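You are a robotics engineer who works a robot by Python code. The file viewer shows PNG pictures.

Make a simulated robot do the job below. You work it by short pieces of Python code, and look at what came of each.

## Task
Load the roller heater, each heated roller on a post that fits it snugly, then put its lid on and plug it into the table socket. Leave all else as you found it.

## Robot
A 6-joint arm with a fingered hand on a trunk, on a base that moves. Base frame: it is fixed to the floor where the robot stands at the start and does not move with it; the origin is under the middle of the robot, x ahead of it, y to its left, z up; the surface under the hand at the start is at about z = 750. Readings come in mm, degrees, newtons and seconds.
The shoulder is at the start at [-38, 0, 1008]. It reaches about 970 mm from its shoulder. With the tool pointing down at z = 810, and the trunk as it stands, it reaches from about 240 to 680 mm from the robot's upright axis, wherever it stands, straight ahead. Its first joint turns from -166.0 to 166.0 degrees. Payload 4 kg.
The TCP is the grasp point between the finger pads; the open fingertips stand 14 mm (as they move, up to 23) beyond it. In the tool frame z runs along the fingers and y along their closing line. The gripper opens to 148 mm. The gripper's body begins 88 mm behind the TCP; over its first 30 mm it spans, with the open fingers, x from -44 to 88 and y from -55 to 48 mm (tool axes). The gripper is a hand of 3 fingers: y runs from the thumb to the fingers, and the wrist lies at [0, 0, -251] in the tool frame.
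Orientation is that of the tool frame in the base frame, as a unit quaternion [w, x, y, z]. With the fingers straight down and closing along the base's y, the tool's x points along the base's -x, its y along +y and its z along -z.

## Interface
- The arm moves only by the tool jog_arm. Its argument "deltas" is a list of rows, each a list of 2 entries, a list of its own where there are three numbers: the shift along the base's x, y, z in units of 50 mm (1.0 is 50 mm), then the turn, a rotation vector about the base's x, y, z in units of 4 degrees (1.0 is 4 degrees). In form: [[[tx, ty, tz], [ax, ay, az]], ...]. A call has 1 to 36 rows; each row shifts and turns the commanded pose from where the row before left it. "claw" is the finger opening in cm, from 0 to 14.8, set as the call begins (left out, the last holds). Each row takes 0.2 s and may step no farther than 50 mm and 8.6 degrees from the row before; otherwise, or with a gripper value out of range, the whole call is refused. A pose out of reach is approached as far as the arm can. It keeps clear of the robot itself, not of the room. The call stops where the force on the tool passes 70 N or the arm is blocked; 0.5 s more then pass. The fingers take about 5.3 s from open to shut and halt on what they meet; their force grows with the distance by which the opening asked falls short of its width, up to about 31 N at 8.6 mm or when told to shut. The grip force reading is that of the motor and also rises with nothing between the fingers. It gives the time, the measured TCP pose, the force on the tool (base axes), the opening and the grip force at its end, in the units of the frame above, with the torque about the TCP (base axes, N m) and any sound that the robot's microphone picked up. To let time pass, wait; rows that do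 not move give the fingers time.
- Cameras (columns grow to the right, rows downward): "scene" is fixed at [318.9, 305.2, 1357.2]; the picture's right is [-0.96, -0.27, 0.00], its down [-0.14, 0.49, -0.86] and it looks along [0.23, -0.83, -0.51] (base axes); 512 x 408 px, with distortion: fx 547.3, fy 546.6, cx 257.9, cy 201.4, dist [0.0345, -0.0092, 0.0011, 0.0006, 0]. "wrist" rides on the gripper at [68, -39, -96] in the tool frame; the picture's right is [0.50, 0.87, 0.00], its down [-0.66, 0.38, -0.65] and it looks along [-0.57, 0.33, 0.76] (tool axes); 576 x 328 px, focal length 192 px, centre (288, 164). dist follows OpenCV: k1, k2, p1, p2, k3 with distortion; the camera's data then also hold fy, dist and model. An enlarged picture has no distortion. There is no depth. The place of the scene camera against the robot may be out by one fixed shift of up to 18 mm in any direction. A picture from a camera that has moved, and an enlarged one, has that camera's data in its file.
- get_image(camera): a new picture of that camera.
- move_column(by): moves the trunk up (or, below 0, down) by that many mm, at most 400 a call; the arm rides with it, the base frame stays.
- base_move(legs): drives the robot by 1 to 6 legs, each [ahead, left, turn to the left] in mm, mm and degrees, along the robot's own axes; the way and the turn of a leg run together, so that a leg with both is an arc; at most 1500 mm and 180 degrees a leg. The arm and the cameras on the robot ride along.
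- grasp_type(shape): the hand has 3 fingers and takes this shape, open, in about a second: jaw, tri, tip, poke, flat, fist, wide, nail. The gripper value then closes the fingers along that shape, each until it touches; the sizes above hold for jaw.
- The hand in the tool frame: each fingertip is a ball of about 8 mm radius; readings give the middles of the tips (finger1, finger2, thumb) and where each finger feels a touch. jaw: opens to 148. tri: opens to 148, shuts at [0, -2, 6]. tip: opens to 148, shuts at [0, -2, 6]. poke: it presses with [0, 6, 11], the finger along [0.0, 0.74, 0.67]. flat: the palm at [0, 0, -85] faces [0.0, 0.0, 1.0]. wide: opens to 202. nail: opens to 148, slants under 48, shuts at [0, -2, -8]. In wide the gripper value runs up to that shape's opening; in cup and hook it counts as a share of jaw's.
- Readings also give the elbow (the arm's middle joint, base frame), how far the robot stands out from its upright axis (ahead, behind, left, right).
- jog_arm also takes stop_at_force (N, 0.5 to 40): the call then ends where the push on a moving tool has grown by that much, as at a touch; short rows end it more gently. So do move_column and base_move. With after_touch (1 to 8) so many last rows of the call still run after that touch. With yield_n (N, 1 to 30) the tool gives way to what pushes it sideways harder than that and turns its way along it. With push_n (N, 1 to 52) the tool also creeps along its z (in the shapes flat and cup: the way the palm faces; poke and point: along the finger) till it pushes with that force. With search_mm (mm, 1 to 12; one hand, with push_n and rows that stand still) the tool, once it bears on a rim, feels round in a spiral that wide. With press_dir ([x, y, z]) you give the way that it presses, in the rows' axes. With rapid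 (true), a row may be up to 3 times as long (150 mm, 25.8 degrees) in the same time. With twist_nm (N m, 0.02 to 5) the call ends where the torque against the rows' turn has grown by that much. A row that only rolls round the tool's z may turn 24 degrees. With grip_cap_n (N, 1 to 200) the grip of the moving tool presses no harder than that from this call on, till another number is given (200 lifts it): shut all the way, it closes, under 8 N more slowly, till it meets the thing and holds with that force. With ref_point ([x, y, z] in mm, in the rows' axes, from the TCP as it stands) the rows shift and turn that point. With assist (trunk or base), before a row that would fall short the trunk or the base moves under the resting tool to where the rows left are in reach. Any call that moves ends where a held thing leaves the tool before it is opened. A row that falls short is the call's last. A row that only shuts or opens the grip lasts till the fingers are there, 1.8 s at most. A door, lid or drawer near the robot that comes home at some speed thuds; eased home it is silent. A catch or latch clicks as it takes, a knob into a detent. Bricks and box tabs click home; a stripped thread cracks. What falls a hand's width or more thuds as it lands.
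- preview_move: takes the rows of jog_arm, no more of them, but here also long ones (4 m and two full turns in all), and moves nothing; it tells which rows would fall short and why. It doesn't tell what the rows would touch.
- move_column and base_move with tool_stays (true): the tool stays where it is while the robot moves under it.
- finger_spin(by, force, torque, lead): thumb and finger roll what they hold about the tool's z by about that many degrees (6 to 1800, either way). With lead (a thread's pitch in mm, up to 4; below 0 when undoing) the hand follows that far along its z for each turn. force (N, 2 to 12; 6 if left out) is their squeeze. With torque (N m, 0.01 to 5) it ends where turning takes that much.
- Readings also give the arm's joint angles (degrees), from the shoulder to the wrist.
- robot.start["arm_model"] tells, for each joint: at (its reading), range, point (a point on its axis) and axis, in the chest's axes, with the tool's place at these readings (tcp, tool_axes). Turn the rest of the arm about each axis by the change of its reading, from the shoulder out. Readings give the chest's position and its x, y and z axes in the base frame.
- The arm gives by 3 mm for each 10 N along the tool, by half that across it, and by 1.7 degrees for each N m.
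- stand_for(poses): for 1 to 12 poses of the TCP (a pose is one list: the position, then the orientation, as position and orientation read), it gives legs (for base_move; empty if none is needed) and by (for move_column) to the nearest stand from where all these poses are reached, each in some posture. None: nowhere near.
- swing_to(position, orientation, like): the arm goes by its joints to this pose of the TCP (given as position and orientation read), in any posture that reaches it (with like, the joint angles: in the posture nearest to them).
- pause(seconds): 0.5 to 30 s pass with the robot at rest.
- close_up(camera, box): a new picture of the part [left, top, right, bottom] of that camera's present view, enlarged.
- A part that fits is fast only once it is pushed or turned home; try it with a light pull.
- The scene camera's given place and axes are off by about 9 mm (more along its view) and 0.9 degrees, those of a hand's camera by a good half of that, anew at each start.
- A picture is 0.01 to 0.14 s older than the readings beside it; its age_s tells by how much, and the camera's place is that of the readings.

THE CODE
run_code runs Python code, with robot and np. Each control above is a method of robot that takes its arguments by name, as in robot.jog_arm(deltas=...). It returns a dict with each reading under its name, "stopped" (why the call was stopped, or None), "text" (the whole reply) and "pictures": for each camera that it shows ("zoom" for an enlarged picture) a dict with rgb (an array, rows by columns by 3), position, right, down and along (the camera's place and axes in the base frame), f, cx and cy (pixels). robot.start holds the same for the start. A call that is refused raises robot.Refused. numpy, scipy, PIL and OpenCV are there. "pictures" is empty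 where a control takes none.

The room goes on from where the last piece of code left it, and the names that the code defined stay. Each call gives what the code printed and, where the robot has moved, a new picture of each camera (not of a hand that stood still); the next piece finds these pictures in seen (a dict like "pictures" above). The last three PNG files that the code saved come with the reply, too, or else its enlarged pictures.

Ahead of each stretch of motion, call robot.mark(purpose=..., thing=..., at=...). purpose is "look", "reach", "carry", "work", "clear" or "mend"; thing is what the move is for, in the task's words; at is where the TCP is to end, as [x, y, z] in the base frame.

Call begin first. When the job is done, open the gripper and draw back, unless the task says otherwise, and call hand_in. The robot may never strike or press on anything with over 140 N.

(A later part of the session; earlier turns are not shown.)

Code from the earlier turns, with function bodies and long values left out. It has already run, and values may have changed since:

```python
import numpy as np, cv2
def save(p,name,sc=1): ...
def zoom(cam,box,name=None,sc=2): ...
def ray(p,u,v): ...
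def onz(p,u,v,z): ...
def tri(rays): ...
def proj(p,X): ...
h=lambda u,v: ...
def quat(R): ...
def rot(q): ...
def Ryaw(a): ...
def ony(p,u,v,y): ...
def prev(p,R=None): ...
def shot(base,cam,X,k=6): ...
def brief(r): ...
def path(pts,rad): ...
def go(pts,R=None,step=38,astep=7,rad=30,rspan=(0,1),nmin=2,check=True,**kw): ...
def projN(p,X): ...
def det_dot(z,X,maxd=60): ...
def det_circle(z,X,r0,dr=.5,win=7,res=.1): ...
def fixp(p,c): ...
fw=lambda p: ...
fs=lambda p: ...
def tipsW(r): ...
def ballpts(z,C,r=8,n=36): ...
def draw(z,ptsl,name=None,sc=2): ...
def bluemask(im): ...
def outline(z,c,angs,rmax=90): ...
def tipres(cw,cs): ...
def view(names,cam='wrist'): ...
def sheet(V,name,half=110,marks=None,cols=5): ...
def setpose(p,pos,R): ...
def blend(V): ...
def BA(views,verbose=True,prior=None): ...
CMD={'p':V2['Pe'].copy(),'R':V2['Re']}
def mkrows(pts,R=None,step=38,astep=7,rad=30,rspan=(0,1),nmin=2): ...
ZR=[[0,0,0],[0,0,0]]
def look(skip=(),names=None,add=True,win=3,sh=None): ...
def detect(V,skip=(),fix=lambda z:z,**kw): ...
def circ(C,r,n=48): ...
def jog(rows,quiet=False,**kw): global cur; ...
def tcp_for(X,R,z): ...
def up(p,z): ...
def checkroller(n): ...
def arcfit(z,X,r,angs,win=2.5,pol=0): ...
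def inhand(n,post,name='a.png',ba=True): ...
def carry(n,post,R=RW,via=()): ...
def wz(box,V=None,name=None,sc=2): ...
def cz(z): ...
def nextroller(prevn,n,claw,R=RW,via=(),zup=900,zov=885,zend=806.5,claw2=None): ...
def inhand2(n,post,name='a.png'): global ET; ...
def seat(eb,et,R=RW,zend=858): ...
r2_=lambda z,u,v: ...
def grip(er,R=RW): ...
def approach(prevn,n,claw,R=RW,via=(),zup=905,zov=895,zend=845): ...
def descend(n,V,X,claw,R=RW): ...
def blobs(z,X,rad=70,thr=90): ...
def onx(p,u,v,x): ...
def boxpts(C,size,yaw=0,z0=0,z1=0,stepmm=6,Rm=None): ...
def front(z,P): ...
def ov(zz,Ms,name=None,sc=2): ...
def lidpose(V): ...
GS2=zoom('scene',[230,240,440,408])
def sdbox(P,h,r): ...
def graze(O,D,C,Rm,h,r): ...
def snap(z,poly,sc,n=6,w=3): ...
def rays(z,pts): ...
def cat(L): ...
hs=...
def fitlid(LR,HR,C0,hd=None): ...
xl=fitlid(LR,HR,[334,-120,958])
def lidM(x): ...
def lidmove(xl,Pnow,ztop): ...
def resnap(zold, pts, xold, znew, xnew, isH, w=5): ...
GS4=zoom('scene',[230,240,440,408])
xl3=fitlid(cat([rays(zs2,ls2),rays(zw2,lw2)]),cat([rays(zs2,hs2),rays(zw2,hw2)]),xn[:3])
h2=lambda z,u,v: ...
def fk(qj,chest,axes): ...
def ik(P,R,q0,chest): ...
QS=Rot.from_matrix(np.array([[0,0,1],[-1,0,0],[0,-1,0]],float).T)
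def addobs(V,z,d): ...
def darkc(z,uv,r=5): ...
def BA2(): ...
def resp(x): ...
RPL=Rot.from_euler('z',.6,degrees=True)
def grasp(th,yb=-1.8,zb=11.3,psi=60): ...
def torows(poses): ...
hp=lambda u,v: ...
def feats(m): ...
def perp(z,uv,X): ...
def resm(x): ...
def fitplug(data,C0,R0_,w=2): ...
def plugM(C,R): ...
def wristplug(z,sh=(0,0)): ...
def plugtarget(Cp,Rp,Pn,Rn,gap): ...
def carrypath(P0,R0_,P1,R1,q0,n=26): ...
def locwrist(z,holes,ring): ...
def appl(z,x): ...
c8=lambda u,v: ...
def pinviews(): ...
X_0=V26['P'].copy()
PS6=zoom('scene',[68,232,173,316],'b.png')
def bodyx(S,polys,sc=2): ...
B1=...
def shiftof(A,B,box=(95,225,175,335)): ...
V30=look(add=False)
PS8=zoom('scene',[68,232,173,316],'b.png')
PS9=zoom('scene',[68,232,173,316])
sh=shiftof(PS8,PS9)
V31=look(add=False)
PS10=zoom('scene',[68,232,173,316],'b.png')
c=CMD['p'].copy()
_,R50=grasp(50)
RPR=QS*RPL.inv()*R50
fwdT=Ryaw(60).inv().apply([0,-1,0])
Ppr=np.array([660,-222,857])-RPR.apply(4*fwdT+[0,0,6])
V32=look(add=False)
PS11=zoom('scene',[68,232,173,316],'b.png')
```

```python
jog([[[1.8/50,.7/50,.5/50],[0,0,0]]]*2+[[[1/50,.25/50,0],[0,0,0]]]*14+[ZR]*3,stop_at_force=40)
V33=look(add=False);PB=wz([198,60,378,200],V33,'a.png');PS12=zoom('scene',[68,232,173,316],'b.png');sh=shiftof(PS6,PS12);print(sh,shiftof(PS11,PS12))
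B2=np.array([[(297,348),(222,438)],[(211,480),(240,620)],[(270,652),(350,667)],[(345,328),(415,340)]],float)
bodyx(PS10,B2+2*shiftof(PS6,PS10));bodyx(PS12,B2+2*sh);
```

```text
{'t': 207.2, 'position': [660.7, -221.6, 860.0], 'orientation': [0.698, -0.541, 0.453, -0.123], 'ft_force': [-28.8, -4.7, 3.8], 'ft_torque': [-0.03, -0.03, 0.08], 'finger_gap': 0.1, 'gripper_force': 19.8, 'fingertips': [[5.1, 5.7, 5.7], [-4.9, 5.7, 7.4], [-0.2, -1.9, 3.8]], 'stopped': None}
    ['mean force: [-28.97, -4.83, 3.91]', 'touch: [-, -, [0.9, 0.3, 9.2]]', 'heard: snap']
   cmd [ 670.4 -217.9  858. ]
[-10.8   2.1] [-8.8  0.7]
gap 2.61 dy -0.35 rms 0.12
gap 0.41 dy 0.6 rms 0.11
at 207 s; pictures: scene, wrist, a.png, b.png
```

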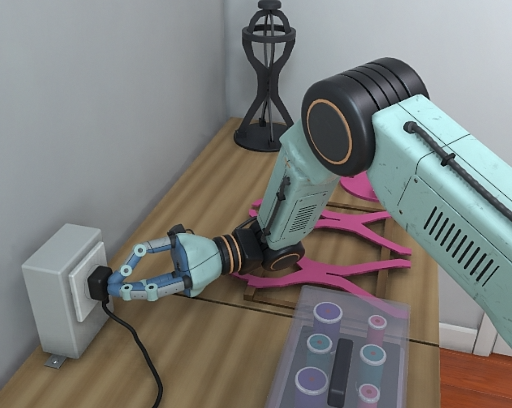

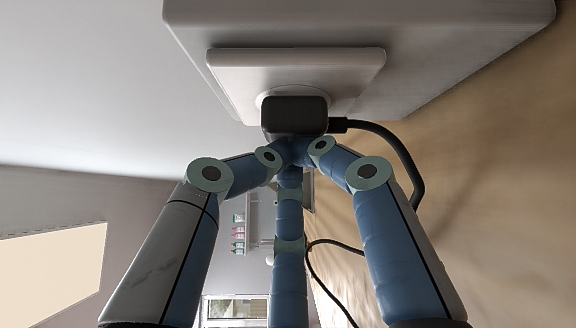

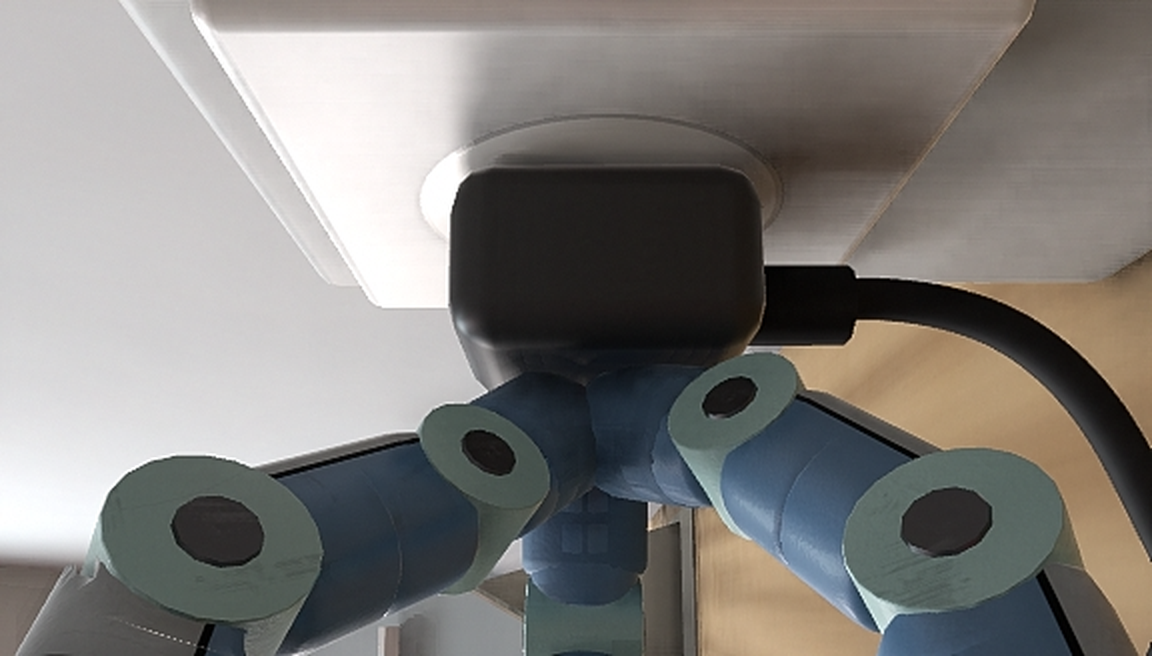

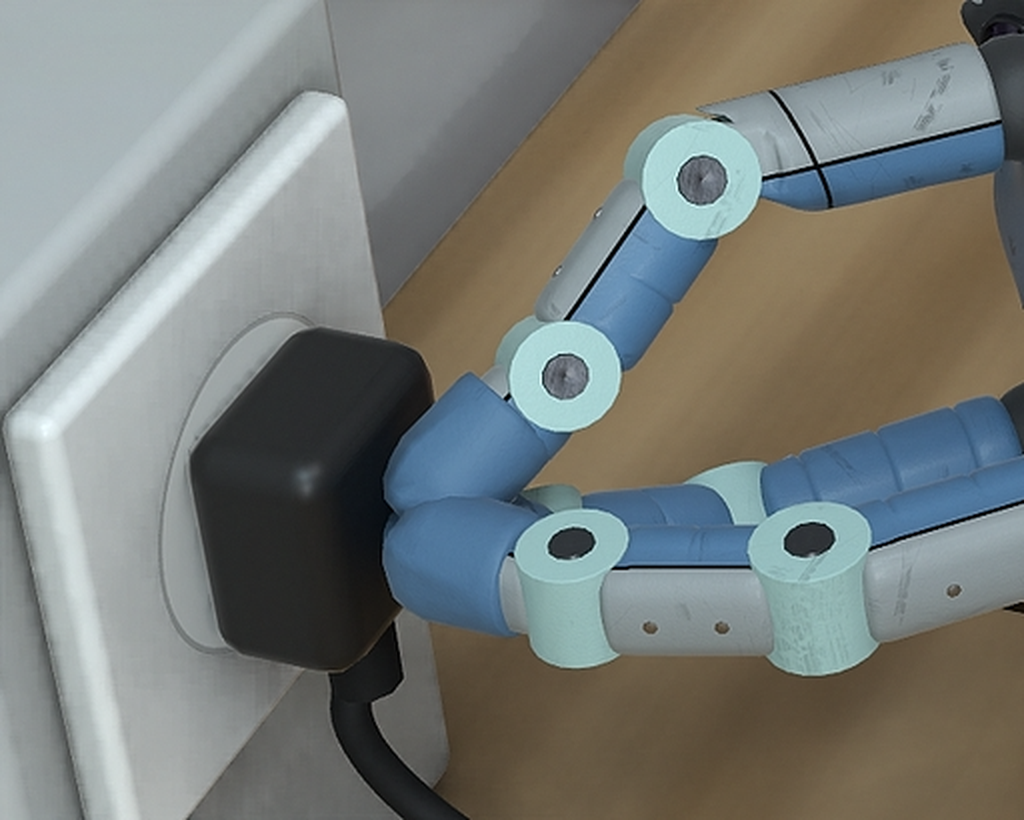

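```python
c=CMD['p'].copy();robot.mark(purpose='clear',thing='plug',at=[590,-240,960])
go([c+[-17,-4,0],c+[-38,-8,8]],step=8,rad=8)
go([[590,-240,960]],step=14,claw=14.8)
PS13=zoom('scene',[68,232,173,316],'a.png');sh=shiftof(PS6,PS13);print(shiftof(PS12,PS13));bodyx(PS13,B2+2*sh)
V34=look(add=False);E1=wz([0,0,576,328],V34,'b.png');E2=zoom('scene',[230,240,440,408],'c.png')
a=resnap(fs(GS2),hs,xl,fs(GS4),xl3,1);b=resnap(fs(GS2),hs,xl,fs(E2),xl3,1);print('lid shift px',np.median(b-a,axis=0))
```

```text
{'t': 209.2, 'position': [632.8, -226.5, 865.9], 'orientation': [0.697, -0.541, 0.455, -0.122], 'ft_force': [-0.1, -0.2, -0.5], 'ft_torque': [0.0, 0.02, -0.01], 'finger_gap': 0.1, 'gripper_force': 3.3, 'fingertips': [[6.9, 4.4, 4.8], [-6.0, 4.8, 6.8], [0.6, -6.5, 5.4]], 'stopped': None}
   cmd [ 632.4 -225.9  866. ]
{'t': 211.5, 'position': [591.3, -239.2, 960.2], 'orientation': [0.697, -0.541, 0.455, -0.122], 'ft_force': [0.5, -0.1, -0.1], 'ft_torque': [0.04, 0.01, 0.0], 'finger_gap': 147.4, 'gripper_force': 0.1, 'fingertips': [[70.3, 41.2, 6.1], [-70.6, 40.7, 5.8], [0.1, -81.7, 6.4]], 'stopped': None}
   cmd [ 590. -240.  960.]
[ 0.1 -0.2]
gap 0.44 dy 0.56 rms 0.13
lid shift px [0. 0.]
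at 212 s; pictures: scene, wrist, a.png, b.png, c.png
```

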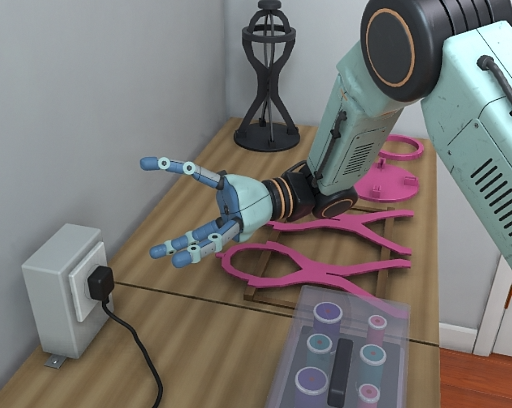

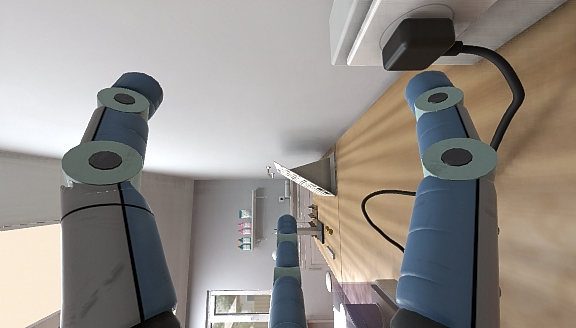

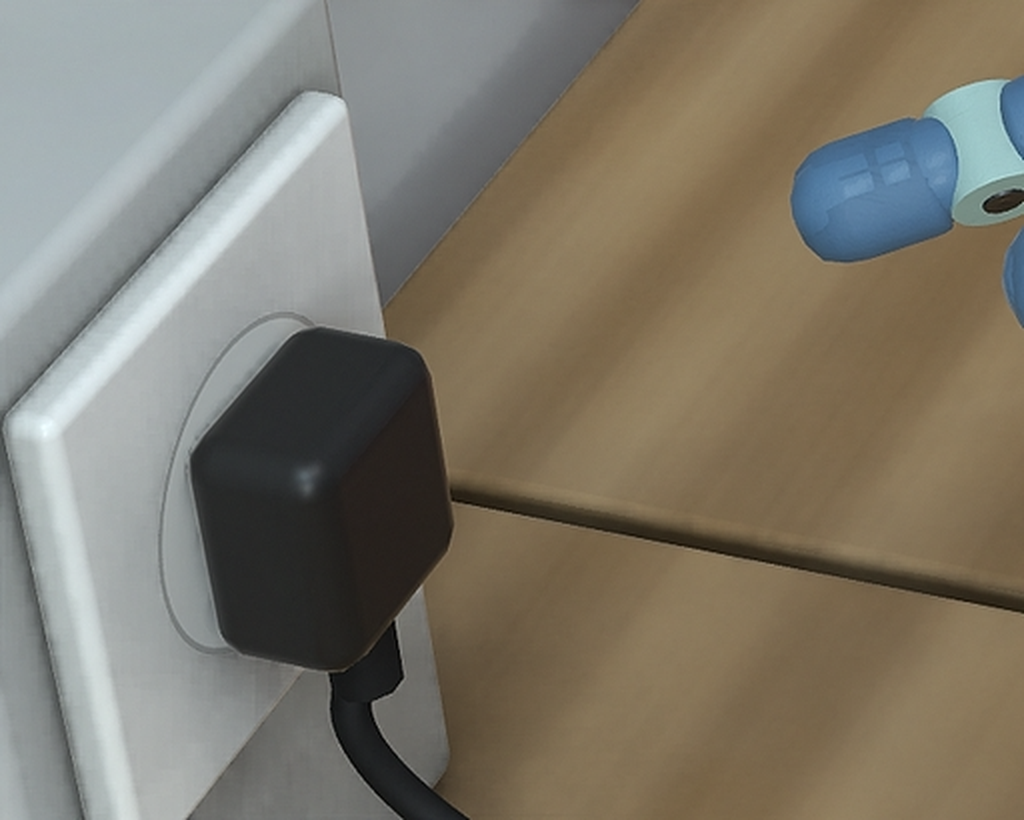

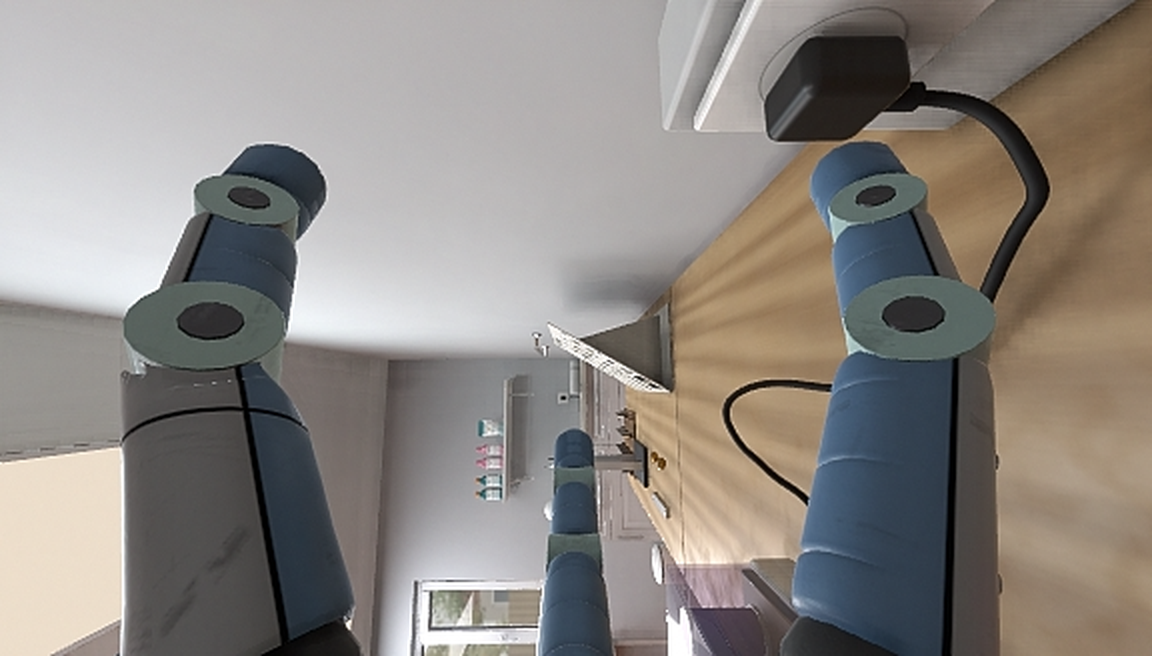

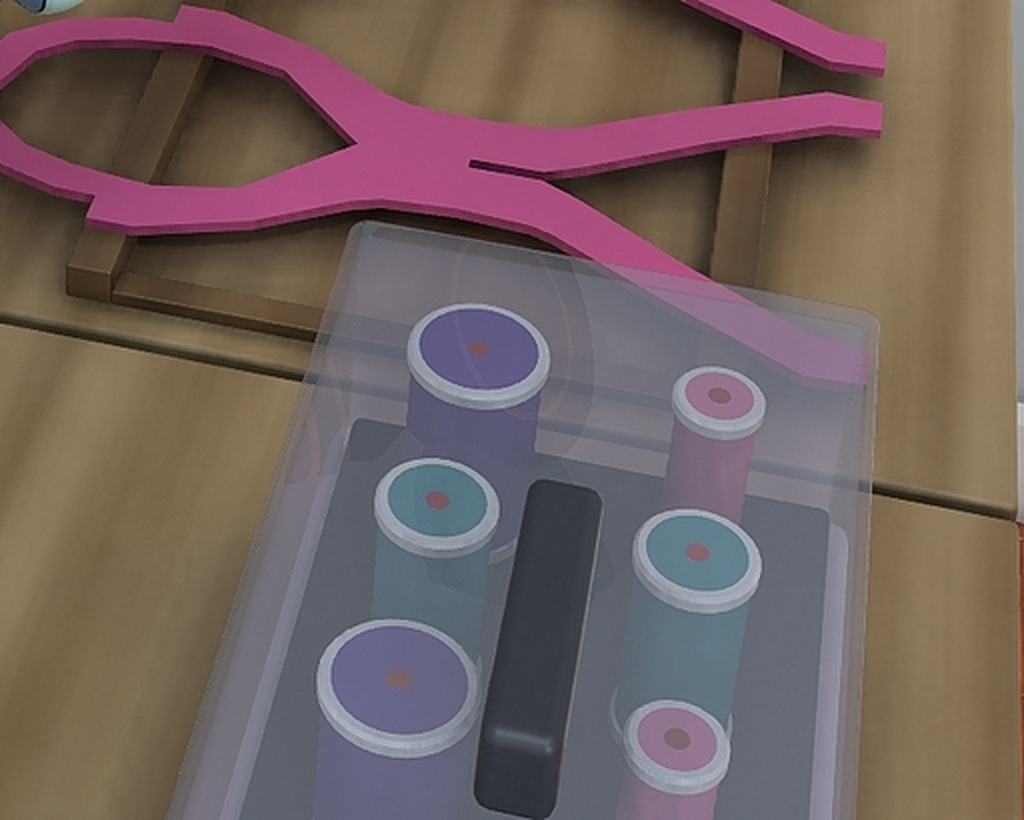

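Request:
hand_in()

```text
Handed in.
```

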